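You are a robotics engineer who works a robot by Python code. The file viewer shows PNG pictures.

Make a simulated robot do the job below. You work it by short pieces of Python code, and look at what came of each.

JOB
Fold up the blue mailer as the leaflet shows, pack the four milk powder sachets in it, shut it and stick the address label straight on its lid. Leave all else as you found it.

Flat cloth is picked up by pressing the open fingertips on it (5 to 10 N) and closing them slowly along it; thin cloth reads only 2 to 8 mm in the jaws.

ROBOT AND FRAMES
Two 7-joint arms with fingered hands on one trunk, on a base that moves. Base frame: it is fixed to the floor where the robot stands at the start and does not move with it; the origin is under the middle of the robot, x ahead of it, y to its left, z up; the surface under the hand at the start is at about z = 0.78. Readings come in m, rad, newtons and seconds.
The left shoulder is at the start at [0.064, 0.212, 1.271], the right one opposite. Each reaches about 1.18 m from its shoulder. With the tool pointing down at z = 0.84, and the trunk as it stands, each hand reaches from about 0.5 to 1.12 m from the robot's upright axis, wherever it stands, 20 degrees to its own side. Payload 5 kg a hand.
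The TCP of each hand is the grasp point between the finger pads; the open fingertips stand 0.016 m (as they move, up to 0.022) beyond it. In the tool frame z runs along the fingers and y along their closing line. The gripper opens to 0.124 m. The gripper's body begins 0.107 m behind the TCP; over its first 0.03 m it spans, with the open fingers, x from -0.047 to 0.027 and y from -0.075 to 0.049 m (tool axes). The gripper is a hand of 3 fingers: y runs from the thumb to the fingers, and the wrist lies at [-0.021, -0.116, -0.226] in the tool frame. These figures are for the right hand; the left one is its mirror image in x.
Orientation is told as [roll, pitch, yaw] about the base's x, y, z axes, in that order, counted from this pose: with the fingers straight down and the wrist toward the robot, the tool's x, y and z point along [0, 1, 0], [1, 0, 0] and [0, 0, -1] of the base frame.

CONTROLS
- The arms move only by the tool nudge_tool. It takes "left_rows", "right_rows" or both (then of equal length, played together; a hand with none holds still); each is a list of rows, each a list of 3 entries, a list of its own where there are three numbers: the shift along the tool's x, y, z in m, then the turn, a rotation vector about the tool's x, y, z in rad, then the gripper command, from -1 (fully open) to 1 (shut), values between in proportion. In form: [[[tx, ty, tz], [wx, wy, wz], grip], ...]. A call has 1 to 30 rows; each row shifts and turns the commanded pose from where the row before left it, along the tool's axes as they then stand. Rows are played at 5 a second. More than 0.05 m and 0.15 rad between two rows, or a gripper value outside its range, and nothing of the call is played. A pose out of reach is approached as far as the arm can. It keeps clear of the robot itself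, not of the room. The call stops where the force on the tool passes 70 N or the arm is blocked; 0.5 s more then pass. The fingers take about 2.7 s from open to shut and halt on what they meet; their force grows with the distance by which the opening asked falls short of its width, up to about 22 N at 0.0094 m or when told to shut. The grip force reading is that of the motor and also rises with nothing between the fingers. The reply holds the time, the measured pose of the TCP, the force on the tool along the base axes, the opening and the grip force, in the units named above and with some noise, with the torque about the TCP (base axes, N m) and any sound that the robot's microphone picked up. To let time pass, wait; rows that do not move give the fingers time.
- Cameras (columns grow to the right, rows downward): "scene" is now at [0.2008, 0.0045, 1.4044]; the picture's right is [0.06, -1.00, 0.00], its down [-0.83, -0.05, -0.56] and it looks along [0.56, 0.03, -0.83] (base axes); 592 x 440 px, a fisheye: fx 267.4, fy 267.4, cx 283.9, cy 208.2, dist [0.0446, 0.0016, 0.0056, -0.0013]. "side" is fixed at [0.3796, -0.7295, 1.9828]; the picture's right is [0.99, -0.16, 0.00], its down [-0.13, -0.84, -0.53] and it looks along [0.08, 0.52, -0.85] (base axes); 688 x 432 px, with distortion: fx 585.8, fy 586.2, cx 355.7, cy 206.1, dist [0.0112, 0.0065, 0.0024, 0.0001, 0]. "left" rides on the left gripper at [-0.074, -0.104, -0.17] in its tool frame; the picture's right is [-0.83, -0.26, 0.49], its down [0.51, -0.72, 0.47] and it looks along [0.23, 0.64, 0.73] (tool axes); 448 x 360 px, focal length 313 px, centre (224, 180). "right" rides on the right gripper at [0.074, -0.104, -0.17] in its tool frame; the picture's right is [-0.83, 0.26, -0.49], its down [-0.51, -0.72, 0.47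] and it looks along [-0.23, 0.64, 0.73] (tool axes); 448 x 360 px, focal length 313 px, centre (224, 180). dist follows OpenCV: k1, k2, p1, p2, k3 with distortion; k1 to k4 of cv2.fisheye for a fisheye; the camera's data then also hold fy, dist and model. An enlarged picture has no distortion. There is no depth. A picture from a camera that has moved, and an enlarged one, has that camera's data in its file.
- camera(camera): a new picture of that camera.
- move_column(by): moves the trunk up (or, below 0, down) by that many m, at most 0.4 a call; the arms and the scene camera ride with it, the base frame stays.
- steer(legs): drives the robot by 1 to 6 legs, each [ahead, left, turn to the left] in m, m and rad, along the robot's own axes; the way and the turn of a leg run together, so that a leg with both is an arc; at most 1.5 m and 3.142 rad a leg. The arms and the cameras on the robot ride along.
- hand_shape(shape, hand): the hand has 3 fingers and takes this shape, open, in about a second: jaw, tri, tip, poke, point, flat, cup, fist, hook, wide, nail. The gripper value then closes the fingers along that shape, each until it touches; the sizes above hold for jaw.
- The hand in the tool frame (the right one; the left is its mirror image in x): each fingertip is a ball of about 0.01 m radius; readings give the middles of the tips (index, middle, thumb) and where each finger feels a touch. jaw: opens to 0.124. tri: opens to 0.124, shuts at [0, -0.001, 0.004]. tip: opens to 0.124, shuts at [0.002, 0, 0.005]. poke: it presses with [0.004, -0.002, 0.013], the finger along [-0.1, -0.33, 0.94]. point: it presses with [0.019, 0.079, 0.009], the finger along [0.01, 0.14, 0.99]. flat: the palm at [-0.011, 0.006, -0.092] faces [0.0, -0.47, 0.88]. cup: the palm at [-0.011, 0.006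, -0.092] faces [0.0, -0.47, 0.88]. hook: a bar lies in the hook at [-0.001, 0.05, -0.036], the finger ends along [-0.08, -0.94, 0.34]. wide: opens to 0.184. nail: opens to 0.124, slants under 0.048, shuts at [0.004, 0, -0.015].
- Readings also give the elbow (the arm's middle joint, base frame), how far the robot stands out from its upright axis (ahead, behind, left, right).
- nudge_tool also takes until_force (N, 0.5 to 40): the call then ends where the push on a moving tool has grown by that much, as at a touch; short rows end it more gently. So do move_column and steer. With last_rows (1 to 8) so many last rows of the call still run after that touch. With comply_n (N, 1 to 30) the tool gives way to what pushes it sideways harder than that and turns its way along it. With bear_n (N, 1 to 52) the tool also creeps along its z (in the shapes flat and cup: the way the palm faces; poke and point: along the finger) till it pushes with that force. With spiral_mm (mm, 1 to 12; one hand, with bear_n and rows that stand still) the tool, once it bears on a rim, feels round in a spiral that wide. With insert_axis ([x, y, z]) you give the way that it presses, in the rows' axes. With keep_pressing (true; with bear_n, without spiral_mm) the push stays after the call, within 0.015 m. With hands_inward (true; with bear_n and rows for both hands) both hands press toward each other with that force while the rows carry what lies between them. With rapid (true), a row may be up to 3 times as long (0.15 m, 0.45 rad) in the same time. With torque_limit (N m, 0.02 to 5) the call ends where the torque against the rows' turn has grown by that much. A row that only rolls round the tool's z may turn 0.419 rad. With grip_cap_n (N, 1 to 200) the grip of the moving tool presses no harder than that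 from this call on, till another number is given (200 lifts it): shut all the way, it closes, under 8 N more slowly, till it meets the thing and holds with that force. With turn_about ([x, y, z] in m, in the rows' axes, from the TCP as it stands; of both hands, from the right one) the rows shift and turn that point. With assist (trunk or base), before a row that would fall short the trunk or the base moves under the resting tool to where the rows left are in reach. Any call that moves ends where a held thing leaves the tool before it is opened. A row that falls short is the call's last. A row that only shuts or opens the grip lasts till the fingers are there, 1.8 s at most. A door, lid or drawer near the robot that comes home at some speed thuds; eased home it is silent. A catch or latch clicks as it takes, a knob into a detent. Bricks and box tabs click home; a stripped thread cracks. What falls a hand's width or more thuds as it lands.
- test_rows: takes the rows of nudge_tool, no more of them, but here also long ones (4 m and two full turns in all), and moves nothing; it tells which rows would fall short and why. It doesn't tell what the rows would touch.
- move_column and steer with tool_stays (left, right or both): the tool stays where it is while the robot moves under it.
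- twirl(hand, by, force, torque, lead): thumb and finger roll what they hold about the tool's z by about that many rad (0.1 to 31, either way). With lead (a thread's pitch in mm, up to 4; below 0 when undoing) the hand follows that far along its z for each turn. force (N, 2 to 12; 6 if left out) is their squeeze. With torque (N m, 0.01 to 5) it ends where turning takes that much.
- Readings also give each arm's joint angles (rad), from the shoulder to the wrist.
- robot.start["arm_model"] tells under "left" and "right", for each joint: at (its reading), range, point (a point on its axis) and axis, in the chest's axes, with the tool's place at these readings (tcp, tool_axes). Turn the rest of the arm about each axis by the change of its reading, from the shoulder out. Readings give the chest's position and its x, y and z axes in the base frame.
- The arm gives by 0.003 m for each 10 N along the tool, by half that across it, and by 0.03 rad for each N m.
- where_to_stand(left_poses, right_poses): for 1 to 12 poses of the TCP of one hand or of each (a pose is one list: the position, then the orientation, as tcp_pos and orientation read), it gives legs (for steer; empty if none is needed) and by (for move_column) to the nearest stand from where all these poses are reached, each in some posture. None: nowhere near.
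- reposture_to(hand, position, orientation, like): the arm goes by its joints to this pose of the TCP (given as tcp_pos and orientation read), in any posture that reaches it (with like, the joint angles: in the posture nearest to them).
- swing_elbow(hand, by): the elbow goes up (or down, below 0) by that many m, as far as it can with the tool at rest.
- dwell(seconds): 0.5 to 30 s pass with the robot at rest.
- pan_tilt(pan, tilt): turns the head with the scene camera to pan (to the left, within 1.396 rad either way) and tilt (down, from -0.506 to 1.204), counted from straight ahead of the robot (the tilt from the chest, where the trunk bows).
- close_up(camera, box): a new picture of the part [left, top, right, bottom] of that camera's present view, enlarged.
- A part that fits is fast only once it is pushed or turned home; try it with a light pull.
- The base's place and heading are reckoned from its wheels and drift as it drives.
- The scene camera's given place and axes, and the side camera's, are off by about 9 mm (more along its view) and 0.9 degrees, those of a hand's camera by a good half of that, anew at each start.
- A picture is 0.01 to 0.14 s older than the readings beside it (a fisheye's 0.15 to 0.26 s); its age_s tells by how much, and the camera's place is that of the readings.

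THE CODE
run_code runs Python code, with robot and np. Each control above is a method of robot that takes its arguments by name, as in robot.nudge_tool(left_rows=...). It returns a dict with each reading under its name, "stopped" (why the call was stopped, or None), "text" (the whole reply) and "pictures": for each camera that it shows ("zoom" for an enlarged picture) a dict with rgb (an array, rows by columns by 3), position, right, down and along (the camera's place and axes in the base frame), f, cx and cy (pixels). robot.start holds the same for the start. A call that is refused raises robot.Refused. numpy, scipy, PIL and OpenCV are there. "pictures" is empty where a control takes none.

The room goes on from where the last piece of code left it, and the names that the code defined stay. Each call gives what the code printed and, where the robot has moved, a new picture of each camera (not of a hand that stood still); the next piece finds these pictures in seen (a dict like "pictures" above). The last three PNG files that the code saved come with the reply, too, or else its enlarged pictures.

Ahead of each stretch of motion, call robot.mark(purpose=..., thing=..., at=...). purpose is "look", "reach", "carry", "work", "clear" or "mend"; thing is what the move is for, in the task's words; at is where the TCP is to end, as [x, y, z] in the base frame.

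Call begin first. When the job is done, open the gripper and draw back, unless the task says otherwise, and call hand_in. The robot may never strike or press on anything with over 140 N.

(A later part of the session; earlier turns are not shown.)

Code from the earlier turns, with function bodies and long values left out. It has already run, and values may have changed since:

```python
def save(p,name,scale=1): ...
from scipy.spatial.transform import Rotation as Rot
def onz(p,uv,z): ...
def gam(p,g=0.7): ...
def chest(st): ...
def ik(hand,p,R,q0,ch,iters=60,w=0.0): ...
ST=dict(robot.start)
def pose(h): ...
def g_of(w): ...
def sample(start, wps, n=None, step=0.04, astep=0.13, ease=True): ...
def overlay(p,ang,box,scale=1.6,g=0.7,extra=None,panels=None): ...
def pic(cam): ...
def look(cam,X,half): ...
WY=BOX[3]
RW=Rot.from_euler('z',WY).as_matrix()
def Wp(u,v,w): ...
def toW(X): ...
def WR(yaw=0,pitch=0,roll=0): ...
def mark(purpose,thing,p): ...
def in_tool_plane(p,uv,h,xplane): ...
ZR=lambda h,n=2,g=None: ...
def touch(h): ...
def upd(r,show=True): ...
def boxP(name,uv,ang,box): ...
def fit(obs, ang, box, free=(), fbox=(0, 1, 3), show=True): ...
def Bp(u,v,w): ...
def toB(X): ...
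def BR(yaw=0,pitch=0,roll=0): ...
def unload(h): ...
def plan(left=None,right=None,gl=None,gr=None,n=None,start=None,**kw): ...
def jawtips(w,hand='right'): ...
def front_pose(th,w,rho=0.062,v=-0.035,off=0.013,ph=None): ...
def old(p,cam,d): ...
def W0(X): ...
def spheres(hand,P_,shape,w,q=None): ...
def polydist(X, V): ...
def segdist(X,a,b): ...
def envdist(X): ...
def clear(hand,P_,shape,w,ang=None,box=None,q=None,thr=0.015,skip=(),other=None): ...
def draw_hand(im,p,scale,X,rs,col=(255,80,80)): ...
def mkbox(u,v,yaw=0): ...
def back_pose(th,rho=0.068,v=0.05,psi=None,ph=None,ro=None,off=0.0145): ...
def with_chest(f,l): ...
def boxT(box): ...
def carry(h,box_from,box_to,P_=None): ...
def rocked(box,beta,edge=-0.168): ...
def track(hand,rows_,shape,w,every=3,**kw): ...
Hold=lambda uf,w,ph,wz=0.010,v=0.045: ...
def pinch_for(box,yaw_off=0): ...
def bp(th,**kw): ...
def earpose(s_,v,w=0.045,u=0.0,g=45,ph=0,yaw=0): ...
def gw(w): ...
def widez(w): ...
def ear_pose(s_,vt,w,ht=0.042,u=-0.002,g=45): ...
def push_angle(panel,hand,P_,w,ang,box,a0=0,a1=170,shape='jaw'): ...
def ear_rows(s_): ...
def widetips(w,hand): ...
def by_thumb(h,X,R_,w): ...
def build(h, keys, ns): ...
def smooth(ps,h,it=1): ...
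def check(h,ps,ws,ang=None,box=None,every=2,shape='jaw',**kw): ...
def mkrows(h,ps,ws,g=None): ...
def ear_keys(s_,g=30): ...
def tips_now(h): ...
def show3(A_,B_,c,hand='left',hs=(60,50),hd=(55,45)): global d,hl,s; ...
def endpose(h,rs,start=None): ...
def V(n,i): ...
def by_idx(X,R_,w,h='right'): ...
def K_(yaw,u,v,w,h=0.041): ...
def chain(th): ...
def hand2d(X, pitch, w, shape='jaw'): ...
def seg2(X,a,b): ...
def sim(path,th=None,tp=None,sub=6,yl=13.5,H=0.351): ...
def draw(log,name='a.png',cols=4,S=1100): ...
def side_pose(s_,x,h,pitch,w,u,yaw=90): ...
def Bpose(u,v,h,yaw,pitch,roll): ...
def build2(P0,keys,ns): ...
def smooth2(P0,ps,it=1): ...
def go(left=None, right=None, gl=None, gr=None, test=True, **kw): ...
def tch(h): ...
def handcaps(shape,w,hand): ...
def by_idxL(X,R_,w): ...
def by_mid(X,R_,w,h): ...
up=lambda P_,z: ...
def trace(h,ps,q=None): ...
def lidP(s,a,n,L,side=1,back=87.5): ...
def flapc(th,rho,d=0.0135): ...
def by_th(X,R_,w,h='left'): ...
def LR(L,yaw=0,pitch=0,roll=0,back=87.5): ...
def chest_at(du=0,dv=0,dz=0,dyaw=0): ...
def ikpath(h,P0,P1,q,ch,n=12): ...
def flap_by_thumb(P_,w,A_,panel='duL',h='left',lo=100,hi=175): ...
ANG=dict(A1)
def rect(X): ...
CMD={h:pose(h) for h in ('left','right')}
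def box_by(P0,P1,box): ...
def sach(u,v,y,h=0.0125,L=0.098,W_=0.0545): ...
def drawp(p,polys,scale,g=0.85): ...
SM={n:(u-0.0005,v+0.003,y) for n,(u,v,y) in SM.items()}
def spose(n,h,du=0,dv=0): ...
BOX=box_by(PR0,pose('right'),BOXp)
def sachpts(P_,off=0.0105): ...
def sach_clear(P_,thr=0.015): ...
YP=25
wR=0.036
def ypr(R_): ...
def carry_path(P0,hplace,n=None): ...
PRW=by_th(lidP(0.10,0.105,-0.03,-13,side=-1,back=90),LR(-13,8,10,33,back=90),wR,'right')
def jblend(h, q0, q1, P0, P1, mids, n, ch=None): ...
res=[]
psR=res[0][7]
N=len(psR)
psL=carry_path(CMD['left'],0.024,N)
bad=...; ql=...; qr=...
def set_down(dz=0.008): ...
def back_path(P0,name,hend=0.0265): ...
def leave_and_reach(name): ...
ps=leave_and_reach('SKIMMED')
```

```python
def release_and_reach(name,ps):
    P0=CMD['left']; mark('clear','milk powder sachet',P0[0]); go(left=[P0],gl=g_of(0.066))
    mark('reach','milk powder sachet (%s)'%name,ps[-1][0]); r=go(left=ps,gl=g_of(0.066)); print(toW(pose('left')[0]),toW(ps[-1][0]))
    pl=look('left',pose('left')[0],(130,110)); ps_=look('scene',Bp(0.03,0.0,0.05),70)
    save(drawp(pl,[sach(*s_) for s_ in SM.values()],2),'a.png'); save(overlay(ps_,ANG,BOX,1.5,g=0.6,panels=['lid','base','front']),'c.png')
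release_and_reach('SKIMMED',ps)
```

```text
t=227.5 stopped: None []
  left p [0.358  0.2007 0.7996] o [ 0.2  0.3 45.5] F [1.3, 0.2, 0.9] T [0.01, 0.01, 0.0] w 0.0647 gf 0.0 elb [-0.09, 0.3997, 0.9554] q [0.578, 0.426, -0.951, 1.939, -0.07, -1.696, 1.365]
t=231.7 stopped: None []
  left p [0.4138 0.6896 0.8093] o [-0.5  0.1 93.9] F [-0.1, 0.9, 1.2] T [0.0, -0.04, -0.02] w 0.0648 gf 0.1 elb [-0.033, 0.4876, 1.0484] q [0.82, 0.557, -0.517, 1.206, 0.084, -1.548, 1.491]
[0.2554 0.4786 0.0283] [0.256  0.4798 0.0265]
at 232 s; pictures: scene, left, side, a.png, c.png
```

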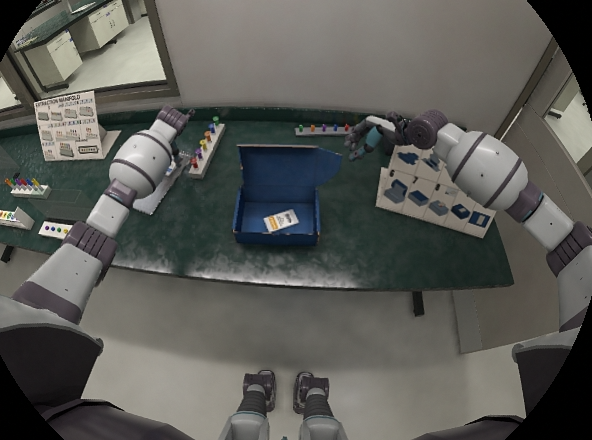

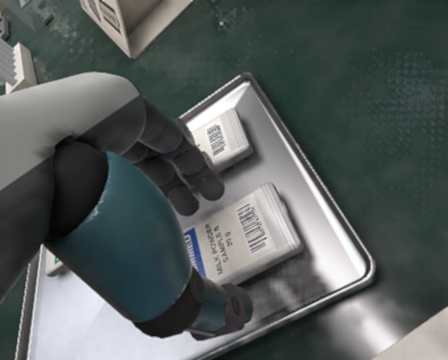

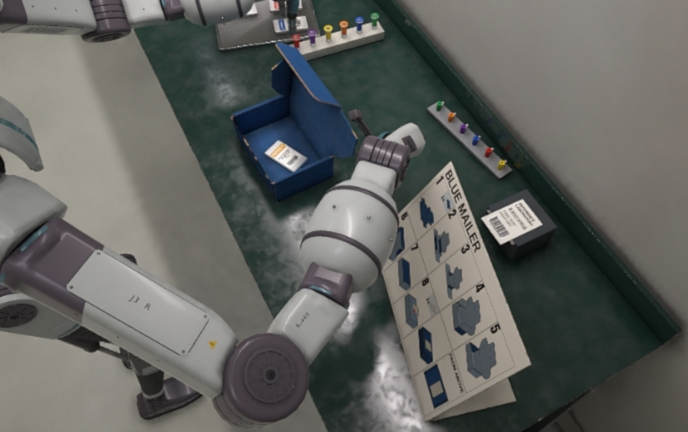

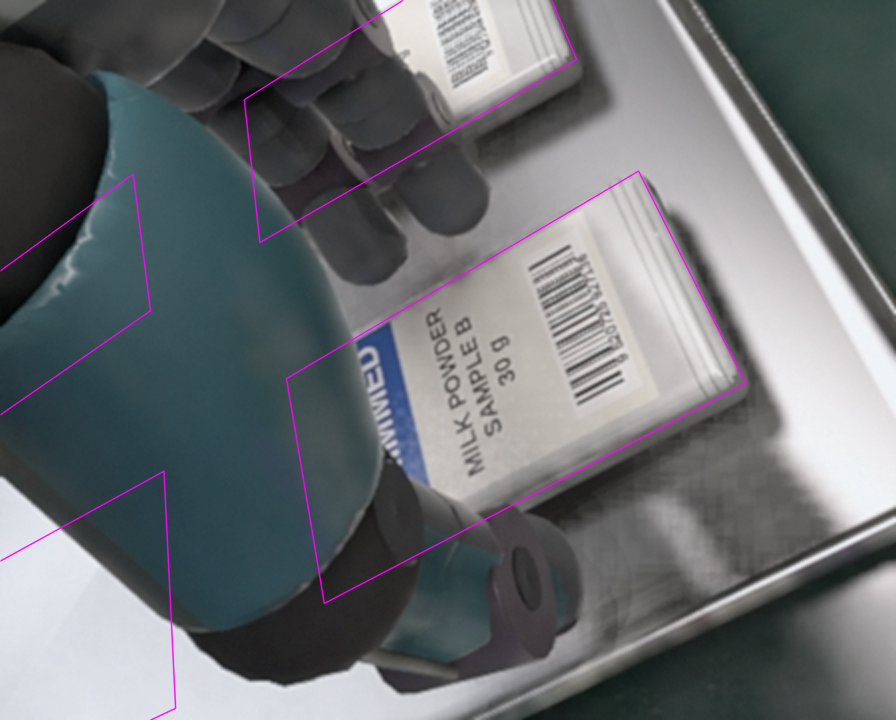

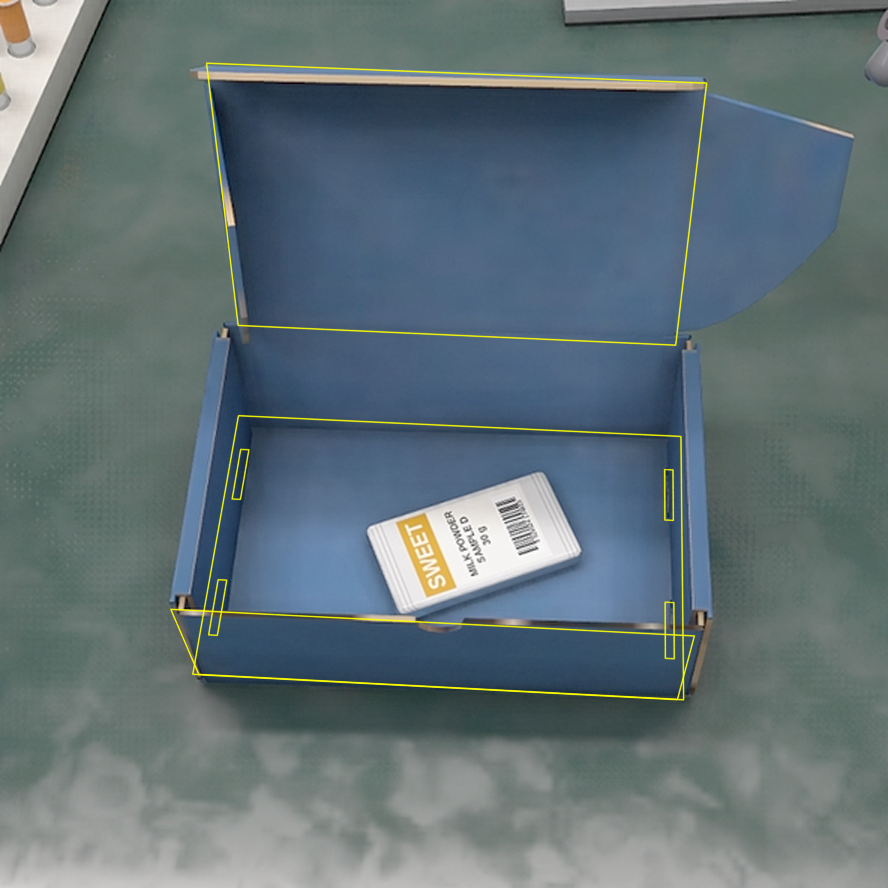

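```python
BOX[:3]+=RW@np.array([0.0,-0.003,0]); BOX[3]+=np.radians(1.0); ANG['back']=88.5; ANG['lid']=-11
def grip_now():
    dz=0.0203-toW(pose('left')[0])[2]; p0,R0_=CMD['left']; Pg=(p0+[0,0,dz],R0_)
    r=go(left=[(p0+[0,0,dz*0.7],R0_),Pg,Pg],gl=[g_of(0.066),g_of(0.066),1.0],grip_cap_n=9); print(touch('left'),toW(pose('left')[0]))
    return 0.048<ST['left_width']<0.058 and ST['left_finger_force']>6
def carry_path(P0,hplace,n=None):
    u,v,h=toW(P0[0]); y0=np.degrees(np.arctan2(P0[1][1,1],P0[1][0,1])-WY)
    wps=[(Wp(u-0.005,v-0.003,0.075),WR(y0,0,0)),(Wp(0.5*u-0.005,0.55*v+0.12,0.15),WR(0.7*y0+0.3*YP,0,0)),Bpose(-0.068,0.15,0.15,YP+8,5,0),Bpose(-0.062,0.025,0.145,YP,6,0),Bpose(-0.016,-0.009,0.127,YP-1,2,0),Bpose(-0.002,-0.009,max(0.085,hplace+0.03),YP-1,0,0),Bpose(-0.002,-0.009,hplace,YP-1,0,0)]
    return smooth2(P0,sample(P0,wps,n=n,step=0.042))
def carry_now(name,hplace):
    ps=carry_path(CMD['left'],hplace); q=ST['left_joint angles']; o=spheres('right',pose('right'),'jaw',wR,ST['right_joint angles']); ok=True
    for i,P_ in enumerate(ps):
        q,e=ik('left',*P_,q,chest(ST)); c=[x for x in clear('left',P_,'jaw',0.054,ANG,BOX,q,other=o,thr=0.008)+sach_clear(P_,0.02) if 'tray' not in x and 'table' not in x and 'S:base' not in x]
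        if c or e>1e-3: print('  ',i,'%.3f'%e,c); ok=ok and e<1e-3 and all(int(x.split()[-1])>12 for x in c)
    if not ok: print('not run'); return
    mark('carry','milk powder sachet (%s)'%name,ps[-1][0]); r=go(left=ps,gl=1.0); print(toB(pose('left')[0]),tch('left'))
    return r
if grip_now():
    r=carry_now('SKIMMED',0.039)
    if r is not None and not r['stopped']: set_down(0.012)
    pl=pic('left'); save(gam(pl,0.6),'b.png',1.8); save(gam(look('side',Bp(0,0,0.04),(60,45)),0.7),'a.png',1.3)
```

```text
t=233.6 stopped: None []
  left p [0.4146 0.6889 0.8013] o [-0.3 -0.1 93.9] F [-0.5, -0.6, -0.5] T [-0.03, 0.03, -0.01] w 0.0517 gf 9.5 elb [-0.0323, 0.4832, 1.0416] q [0.819, 0.548, -0.52, 1.189, 0.073, -1.534, 1.494]
[array([0.2721, 0.5013, 0.0155]), array([0.2489, 0.5085, 0.0157]), array([0.2483, 0.4502, 0.0157])] [0.2559 0.4777 0.0203]
t=238.0 stopped: None []
  left p [0.3601 0.1992 0.8203] o [ 0.  -0.3 45. ] F [-0.5, -0.3, -0.9] T [0.03, 0.03, -0.02] w 0.0493 gf 8.9 elb [-0.0824, 0.4, 0.9622] q [0.597, 0.429, -0.951, 1.974, -0.058, -1.726, 1.356]
[-0.     -0.0106  0.0393] [[0.028, -0.007, 0.033], [0.019, 0.014, 0.034], [-0.026, -0.023, 0.032]]
t=239.2 stopped: stopped in row 3 (left hand): the force on the tool changed by as much as was asked; the commanded pose now lies on the row's line, as far along as the tool got []
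  left p [0.3586 0.1987 0.8124] o [ 0.  -0.2 45. ] F [1.1, -1.2, 0.7] T [-0.01, 0.06, 0.03] w 0.0502 gf 9.0 elb [-0.0834, 0.3953, 0.9599] q [0.588, 0.431, -0.949, 1.965, -0.065, -1.714, 1.358]
CMD re-synced
set at [-0.0016 -0.0105  0.0314] [[0.027, -0.008, 0.025], [0.017, 0.015, 0.026], [-0.029, -0.022, 0.025]]
at 239 s; pictures: scene, left, side, b.png, a.png
```

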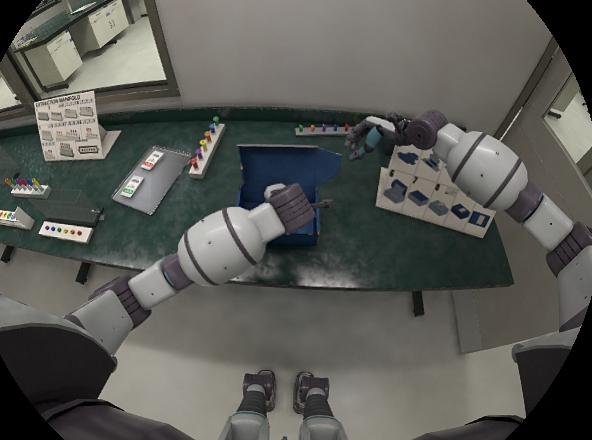

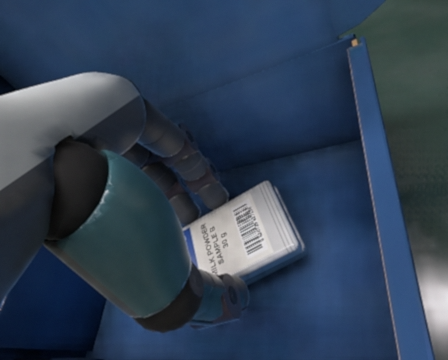

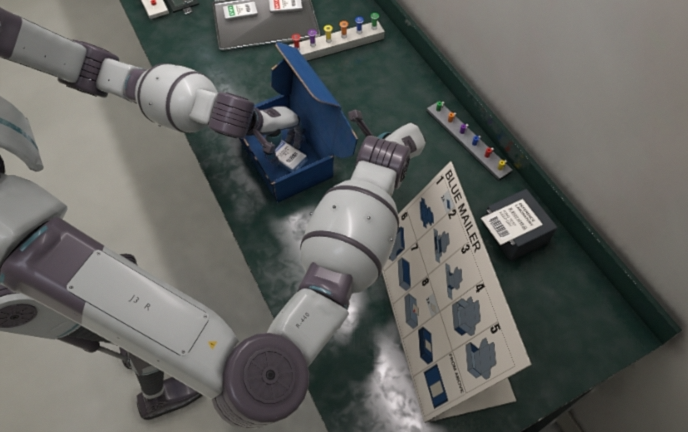

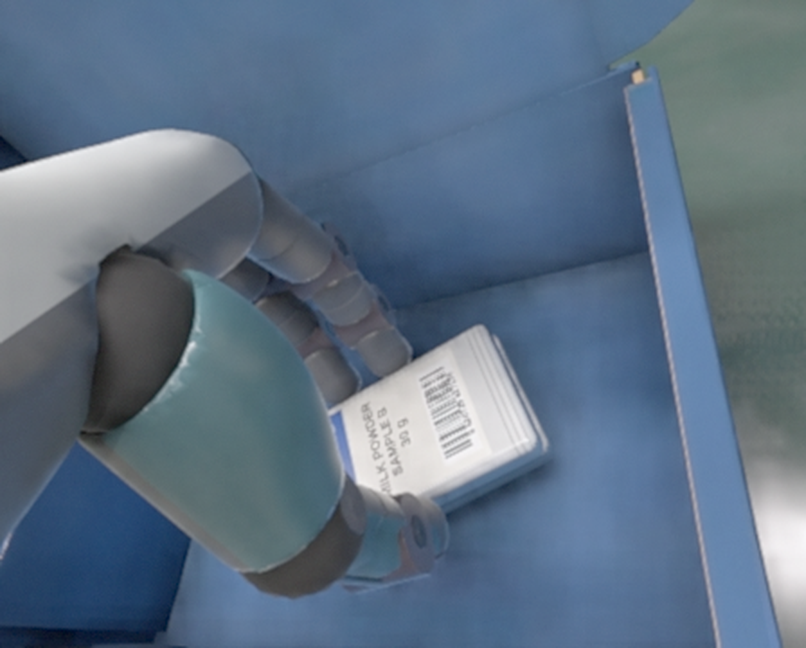

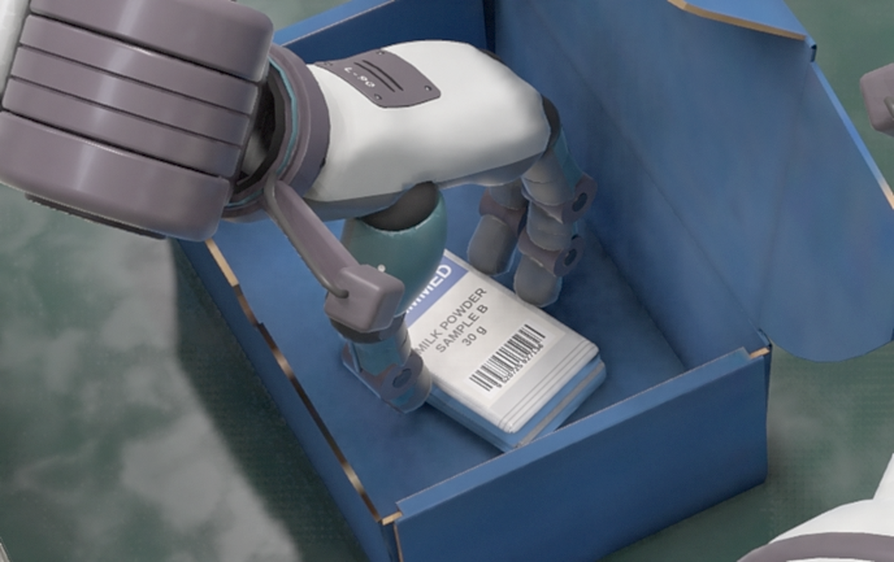

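```python
ps=leave_and_reach('WHOLE'); release_and_reach('WHOLE',ps)
```

```text
19 0.000 ['tray/mid0 19']
   20 0.000 ['table/mid0 12', 'tray/mid0 -4']
t=240.6 stopped: None []
  left p [0.3585 0.1988 0.8122] o [ 0.  -0.3 45. ] F [0.2, -0.1, -0.4] T [0.01, -0.05, 0.0] w 0.0655 gf 0.0 elb [-0.0834, 0.3953, 0.9599] q [0.588, 0.431, -0.951, 1.965, -0.066, -1.712, 1.358]
t=245.9 stopped: None []
  left p [0.4068 0.7878 0.8061] o [-0.1  0.1 91.3] F [-0.1, 0.3, -0.2] T [-0.01, 0.0, -0.03] w 0.0653 gf 0.2 elb [-0.0189, 0.5062, 1.0787] q [0.906, 0.592, -0.511, 0.976, 0.134, -1.351, 1.353]
[0.2826 0.5732 0.0251] [0.2825 0.5715 0.0265]
at 246 s; pictures: scene, left, side, a.png, c.png
```

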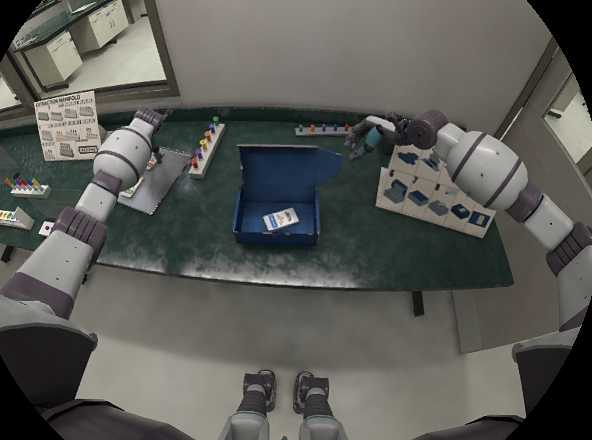

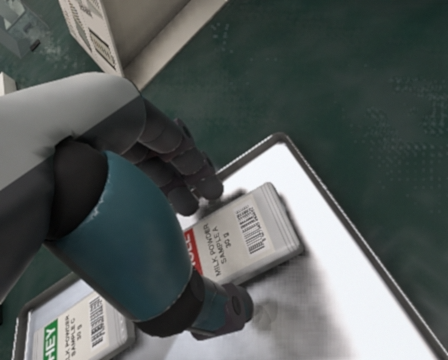

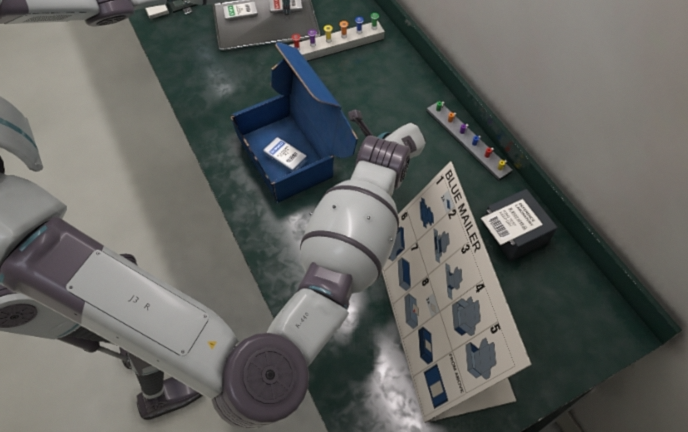

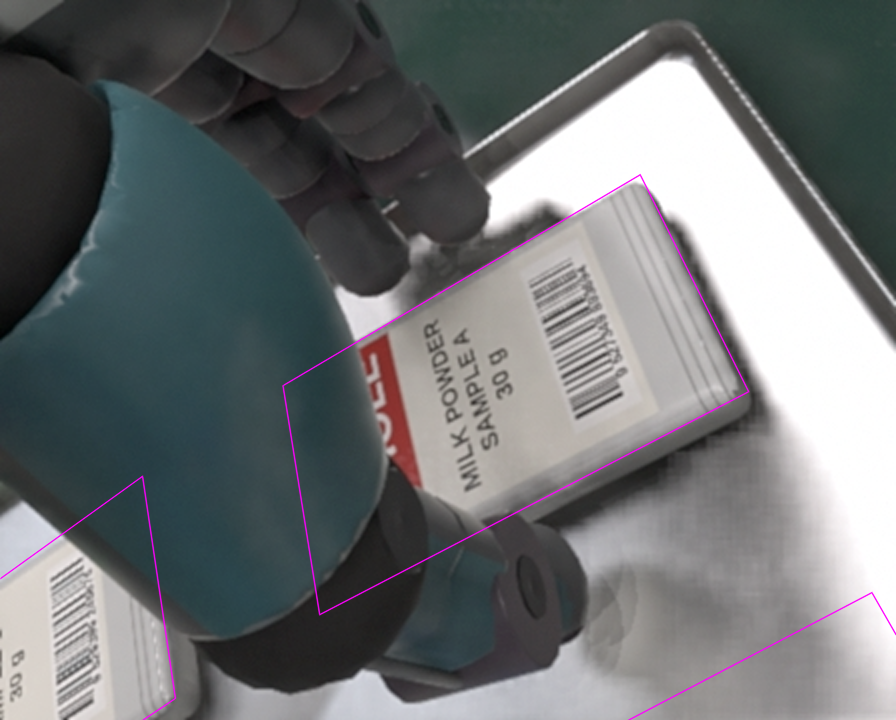

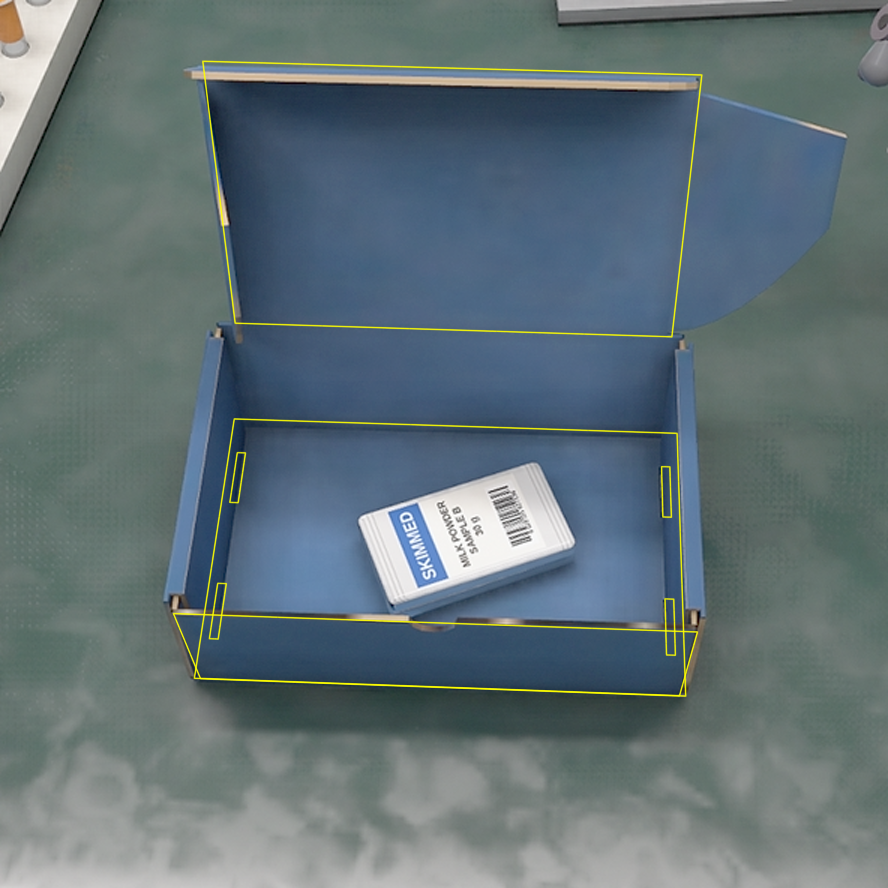

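```python
def grip_now(dy=0.0):
    dz=0.0203-toW(pose('left')[0])[2]; p0,R0_=CMD['left']; p0=p0+R0_[:,1]*dy; Pg=(p0+[0,0,dz],R0_)
    r=go(left=[(p0+[0,0,dz*0.6],R0_),Pg,Pg],gl=[g_of(0.066),g_of(0.066),1.0],grip_cap_n=9); print(touch('left'),toW(pose('left')[0]))
    return 0.048<ST['left_width']<0.058 and ST['left_finger_force']>6
if grip_now(-0.0025):
    r=carry_now('WHOLE',0.0505)
    if r is not None and not r['stopped']: set_down(0.012)
    pl=pic('left'); save(gam(pl,0.6),'b.png',1.8); save(gam(look('side',Bp(0,0,0.04),(60,45)),0.7),'a.png',1.3)
```

```text
t=248.3 stopped: None []
  left p [0.4062 0.7842 0.8028] o [-0.2  0.1 91.3] F [1.1, -0.4, 0.3] T [0.0, -0.03, -0.02] w 0.0494 gf 8.8 elb [-0.0223, 0.5005, 1.0748] q [0.899, 0.592, -0.511, 0.979, 0.133, -1.347, 1.356]
[array([0.2969, 0.5921, 0.0156]), array([0.2743, 0.5997, 0.0153]), array([0.2718, 0.5412, 0.0144])] [0.2808 0.5701 0.0218]
t=250.0 stopped: stopped in row 7 (left hand): the held thing left the tool; the commanded pose is now the measured one []
  left p [0.3449 0.6583 0.9081] o [-0.4 -0.6 81.3] F [0.1, 0.8, 0.6] T [-0.01, 0.02, -0.02] w 0.0288 gf 0.2 elb [-0.136, 0.5412, 1.0649] q [0.674, 0.771, -0.457, 1.67, 0.23, -1.669, 1.37]
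CMD re-synced
[0.1518 0.4229 0.1271] []
at 251 s; pictures: scene, left, side, b.png, a.png
```

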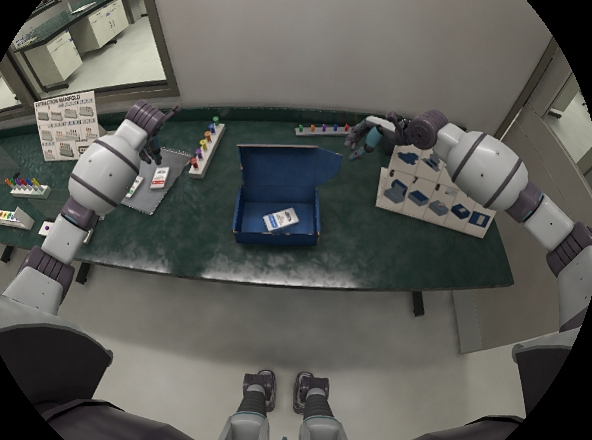

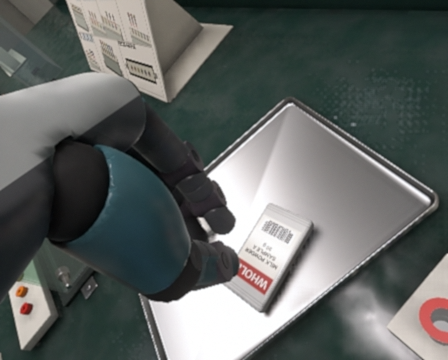

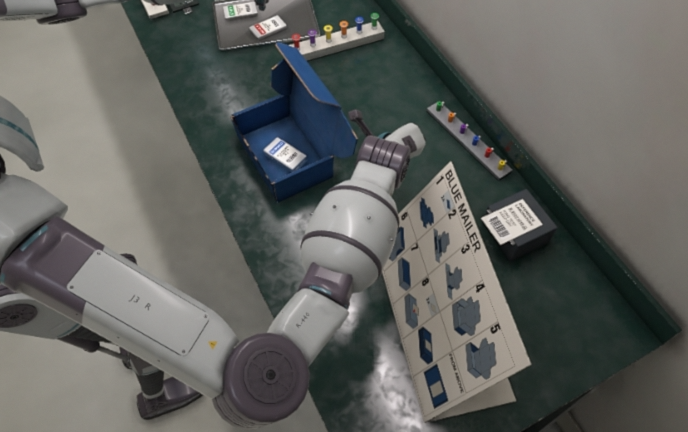

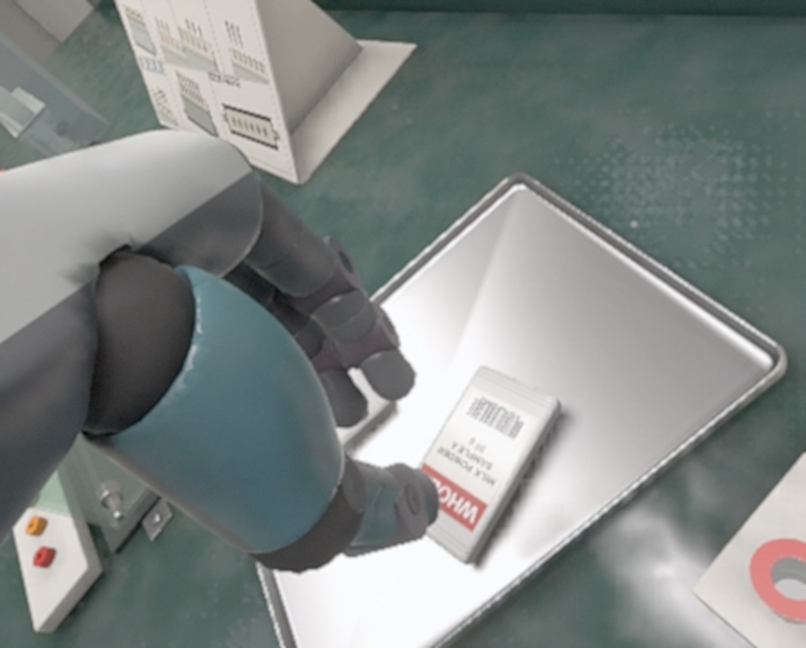

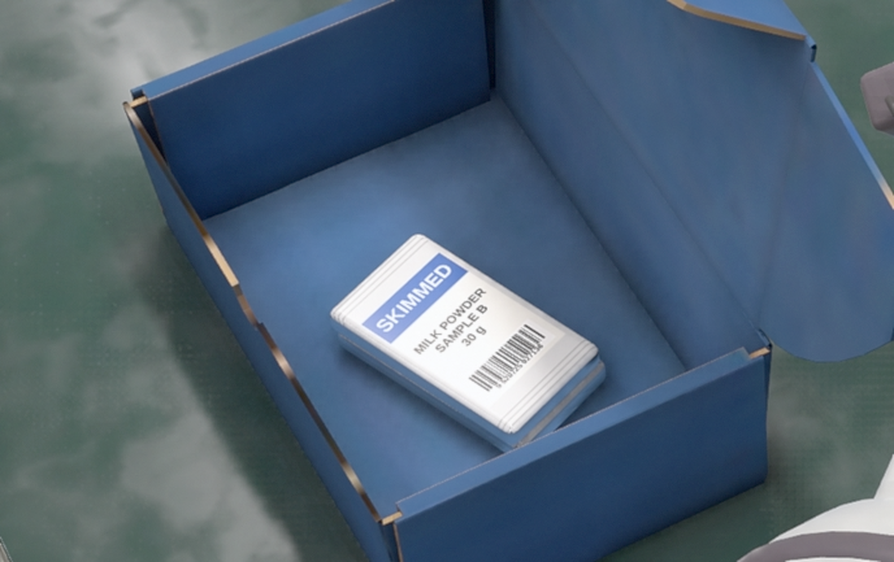

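```python
SD3=look('side',Wp(0.2,0.52,0.01),(70,44)); HL3=look('left',Wp(0.19,0.51,0.01),(110,90))
save(drawp(SD3,[sach(*SM['WHEY'])],1.5),'a.png'); save(drawp(HL3,[sach(*SM['WHEY'])],2),'b.png')
print([toW(onz(SD3,np.array(p_)/1.5,0.792)).round(3) for p_ in [(137,82)]])
```

```text
[array([0.099, 0.689, 0.011])]
at 251 s; pictures: a.png, b.png
```

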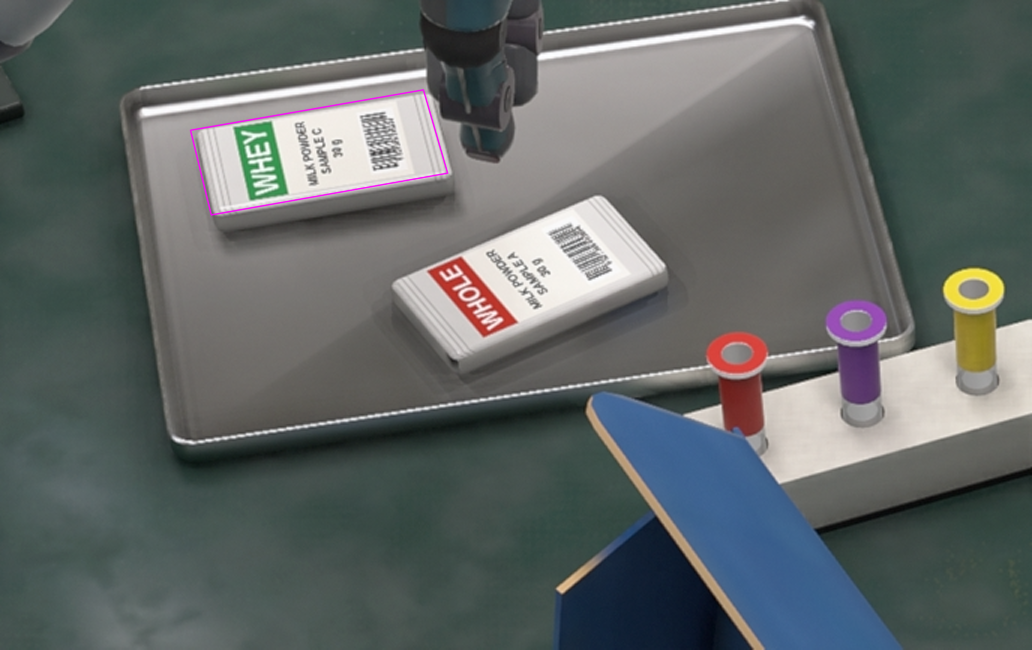

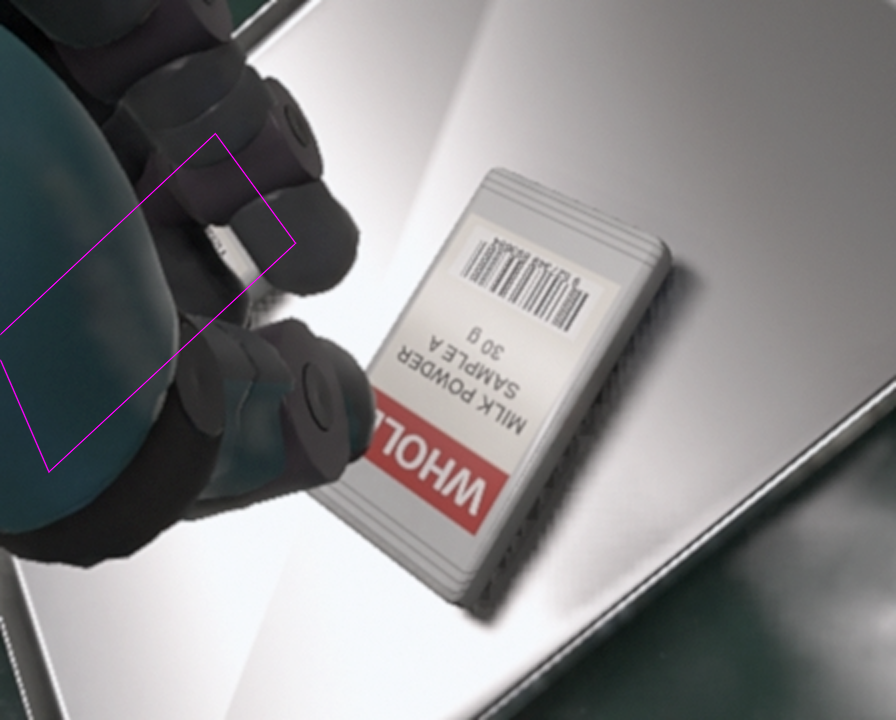

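```python
Xs=np.array([onz(SD3,np.array(p_)/1.5,0.7955) for p_ in [(391,283),(599,193),(668,266),(456,361)]]); print(rect(Xs))
Xh=np.array([onz(HL3,np.array(p_)/2,0.7955) for p_ in [(493,165),(674,247),(460,607)]]); U=toW(Xh); print(U.round(4),(U[0]+U[2])/2,np.degrees(np.arctan2(*(U[1]-U[2])[1::-1])),np.linalg.norm(U[1]-U[2]),np.linalg.norm(U[0]-U[1]))
c=((U[0]+U[2])/2*0.7+rect(Xs)[0]*0.3); yy=0.5*(rect(Xs)[3]+np.degrees(np.arctan2(*(U[1]-U[2])[1::-1])))
SM['WHOLE']=(c[0],c[1],yy); print(SM['WHOLE'])
ps=smooth2(CMD['left'],sample(CMD['left'],[spose('WHOLE',0.065),spose('WHOLE',0.027)],n=8)); print(trace('left',ps)[:2])
mark('mend','milk powder sachet (WHOLE)',ps[-1][0]); r=go(left=ps,gl=g_of(0.068)); print(toW(pose('left')[0]))
pl=look('left',pose('left')[0],(130,110)); save(drawp(pl,[sach(*SM[n]) for n in ('WHOLE','WHEY')],2),'a.png')
```

```text
(array([0.1936, 0.4976, 0.0145]), 0.098, 0.0543, 6.2)
[[0.2388 0.5327 0.0145]
 [0.2441 0.4773 0.0145]
 [0.1477 0.469  0.0145]] [0.1932 0.5009 0.0145] 4.886944733510575 0.09675561699358136 0.05574057327435851
(np.float64(0.19334830872386322), np.float64(0.4998973103221719), np.float64(5.543472366755287))
(np.float64(2.3214051974104133e-06), np.float64(0.06352089346140555))
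t=252.9 stopped: None []
  left p [0.3475 0.6907 0.8108] o [ -0.6  -0.2 115.5] F [0.4, -0.5, 0.5] T [0.0, 0.04, -0.02] w 0.0652 gf 0.1 elb [-0.0564, 0.4814, 1.0323] q [0.754, 0.565, -0.443, 1.279, 0.056, -1.794, 1.765]
[0.1935 0.5025 0.0298]
at 253 s; pictures: scene, left, side, a.png
```

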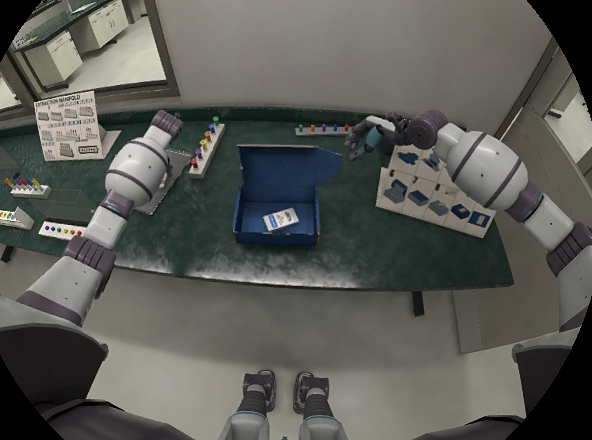

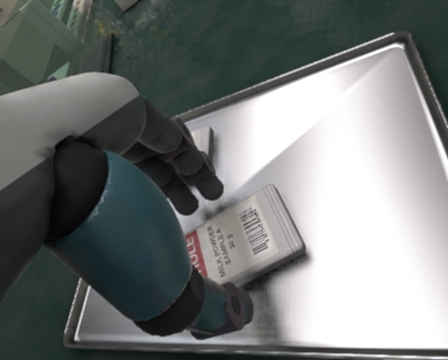

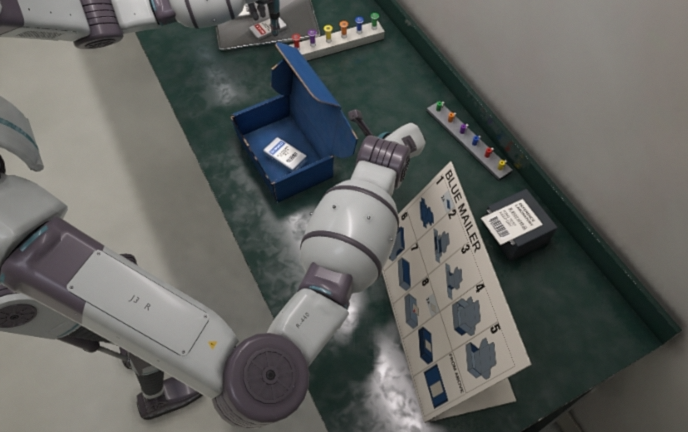

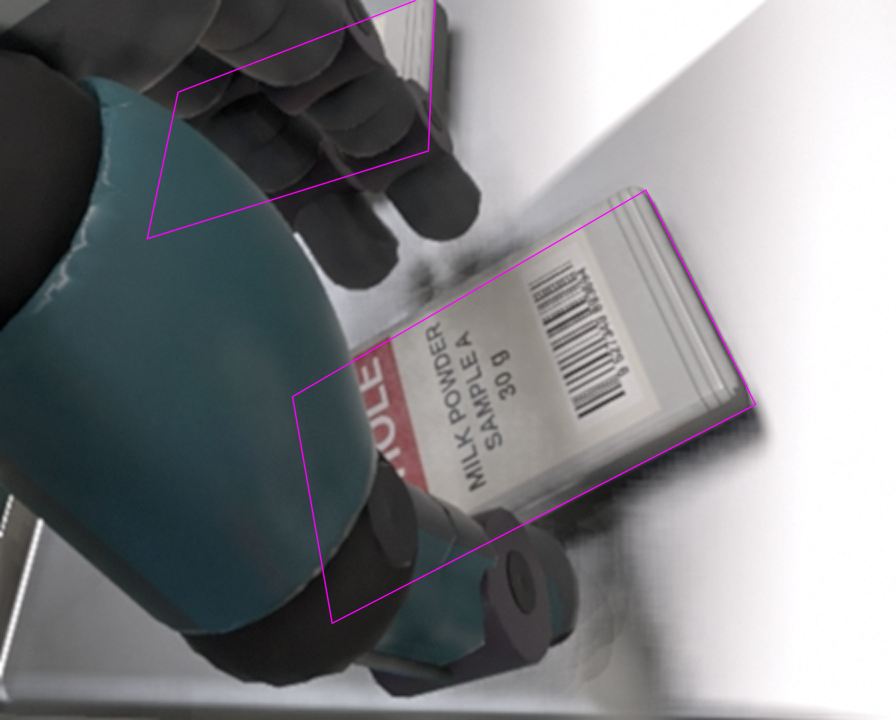

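```python
def grip_low(dy=0.0):
    p0,R0_=CMD['left']; R1=R0_@Rot.from_euler('x',0).as_matrix(); y0=np.degrees(np.arctan2(R0_[1,1],R0_[0,1])-WY); R1=WR(y0,1.3,0)
    d=toW(pose('left')[0])[2]-0.015
    r=go(left=[(p0+R0_[:,1]*dy*min(1,(i+1)/2)+[0,0,-d*(i+1)/4],R1) for i in range(4)],until_force=2.0); print(toW(pose('left')[0]),touch('left'))
    p0,R0_=CMD['left']; Pg=(p0+[0,0,-0.0005],R0_)
    r=go(left=[Pg],gl=[1.0],grip_cap_n=6.5); print(touch('left'),toW(pose('left')[0]),ST['left_fingertips'])
    return 0.051<ST['left_width']<0.058 and ST['left_finger_force']>4
print(grip_low())
pl=look('left',pose('left')[0],(130,110)); save(drawp(pl,[sach(*SM[n]) for n in ('WHOLE','WHEY')],2),'a.png')
```

```text
t=254.3 stopped: stopped in row 4 (left hand): the force on the tool changed by as much as was asked; the commanded pose now lies on the row's line, as far along as the tool got []
  left p [0.3471 0.6888 0.8004] o [ -0.7  -1.2 115.3] F [-0.5, 0.6, 0.6] T [-0.07, -0.01, 0.03] w 0.0653 gf 0.1 elb [-0.0542, 0.4805, 1.0278] q [0.75, 0.555, -0.452, 1.264, 0.033, -1.78, 1.775]
CMD re-synced
[0.1925 0.5008 0.0194] [None, None, array([0.2021, 0.451 , 0.0025])]
t=255.7 stopped: None []
  left p [0.3471 0.6886 0.8005] o [ -0.6  -1.4 115.4] F [-0.2, 0.7, 0.9] T [-0.05, -0.01, 0.0] w 0.0516 gf 6.2 elb [-0.0542, 0.4805, 1.0278] q [0.75, 0.555, -0.454, 1.264, 0.033, -1.782, 1.775]
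[array([0.1981, 0.528 , 0.015 ]), array([0.1748, 0.5259, 0.0148]), array([0.1967, 0.4692, 0.0126])] [0.1924 0.5007 0.0195] [[-0.0081, 0.034, 0.0046], [0.0156, 0.0339, 0.0051], [0.0004, -0.0375, 0.0044]]
True
at 256 s; pictures: scene, left, side, a.png
```

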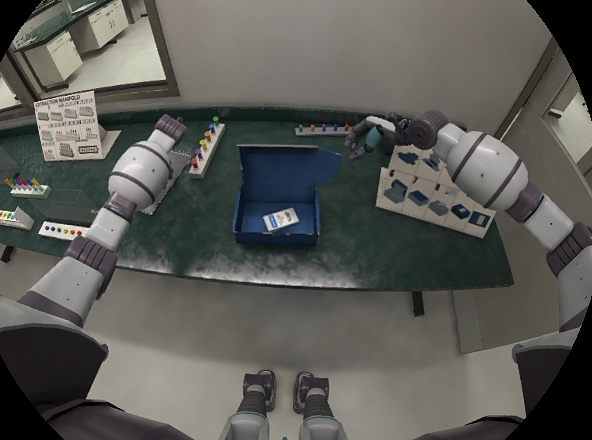

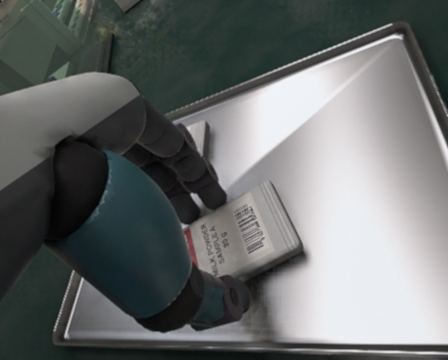

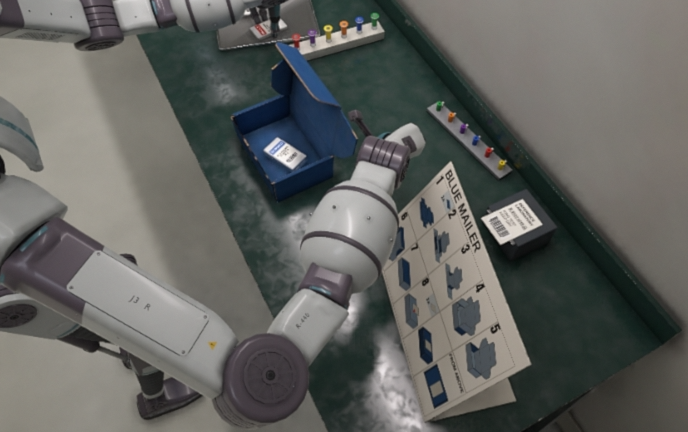

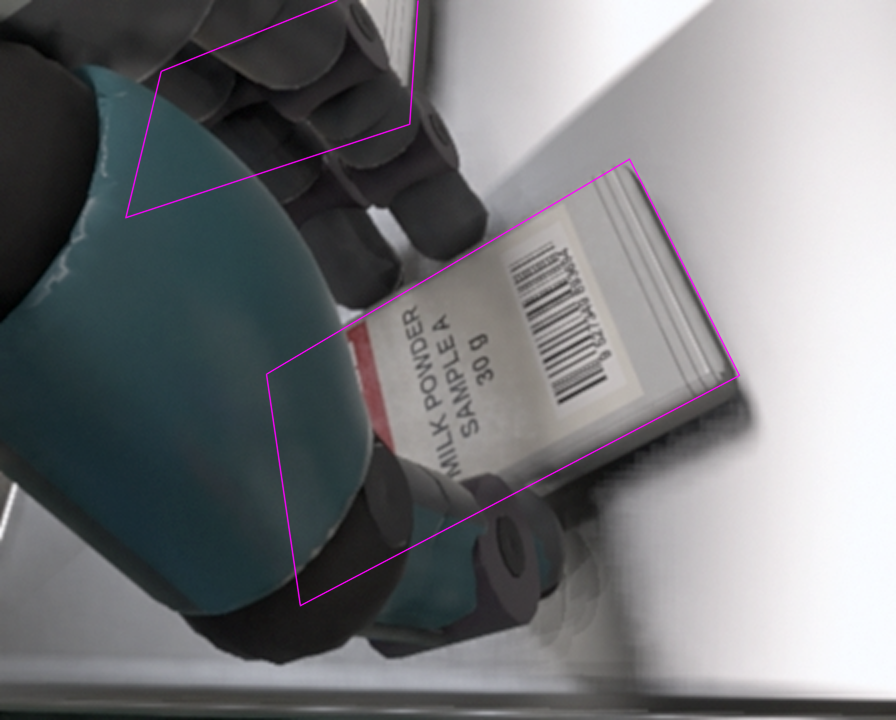

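```python
def carry_now(name,hplace):
    ps=carry_path(CMD['left'],hplace); ps=[(p_,R_@Rot.from_euler('x',0).as_matrix()) for p_,R_ in ps]
    q=ST['left_joint angles']; o=spheres('right',pose('right'),'jaw',wR,ST['right_joint angles']); ok=True
    for i,P_ in enumerate(ps):
        q,e=ik('left',*P_,q,chest(ST)); c=[x for x in clear('left',P_,'jaw',0.054,ANG,BOX,q,other=o,thr=0.008)+sach_clear(P_,0.02) if 'tray' not in x and 'table' not in x and 'S:base' not in x]
        if c or e>1e-3: print('  ',i,'%.3f'%e,c); ok=ok and e<1e-3 and all(int(x.split()[-1])>12 for x in c)
    if not ok: print('not run'); return
    w0=ST['left_width']; mark('carry','milk powder sachet (%s)'%name,ps[-1][0]); r=go(left=ps[:1],gl=1.0)
    if r['stopped'] or ST['left_width']<w0-0.0018: print('creeping'); return
    r=go(left=ps[1:],gl=1.0); print(toB(pose('left')[0]),tch('left'))
    return r
r=carry_now('WHOLE',0.0495)
if r is not None and not r['stopped']: set_down(0.012)
pl=pic('left'); save(gam(pl,0.6),'b.png',1.8); save(gam(look('side',Bp(0,0,0.04),(60,45)),0.7),'a.png',1.3)
```

```text
t=256.4 stopped: None []
  left p [0.3449 0.6879 0.8258] o [ -0.1  -0.7 115.5] F [0.9, -0.5, -0.2] T [-0.03, -0.04, -0.03] w 0.0509 gf 6.7 elb [-0.0601, 0.4839, 1.0319] q [0.754, 0.569, -0.436, 1.309, 0.045, -1.829, 1.751]
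t=260.4 stopped: None []
  left p [0.3589 0.201  0.8298] o [ 0.2  0.  45.4] F [0.9, -0.9, 0.2] T [-0.02, 0.01, 0.03] w 0.0506 gf 6.7 elb [-0.0676, 0.4203, 0.979] q [0.665, 0.459, -1.011, 1.984, 0.002, -1.758, 1.417]
[-0.0005 -0.0085  0.0488] [[0.027, -0.005, 0.043], [0.016, 0.017, 0.043], [-0.028, -0.021, 0.045]]
t=261.5 stopped: stopped in row 3 (left hand): the force on the tool changed by as much as was asked; the commanded pose now lies on the row's line, as far along as the tool got []
  left p [0.3595 0.1984 0.8233] o [ 0.1  0.  45.4] F [0.5, 0.1, -0.4] T [0.03, -0.04, 0.02] w 0.0509 gf 6.4 elb [-0.067, 0.415, 0.9748] q [0.656, 0.459, -1.011, 1.979, -0.005, -1.747, 1.419]
CMD re-synced
set at [-0.0009 -0.0111  0.0423] [[0.027, -0.008, 0.037], [0.016, 0.014, 0.037], [-0.028, -0.023, 0.038]]
at 262 s; pictures: scene, left, side, b.png, a.png
```

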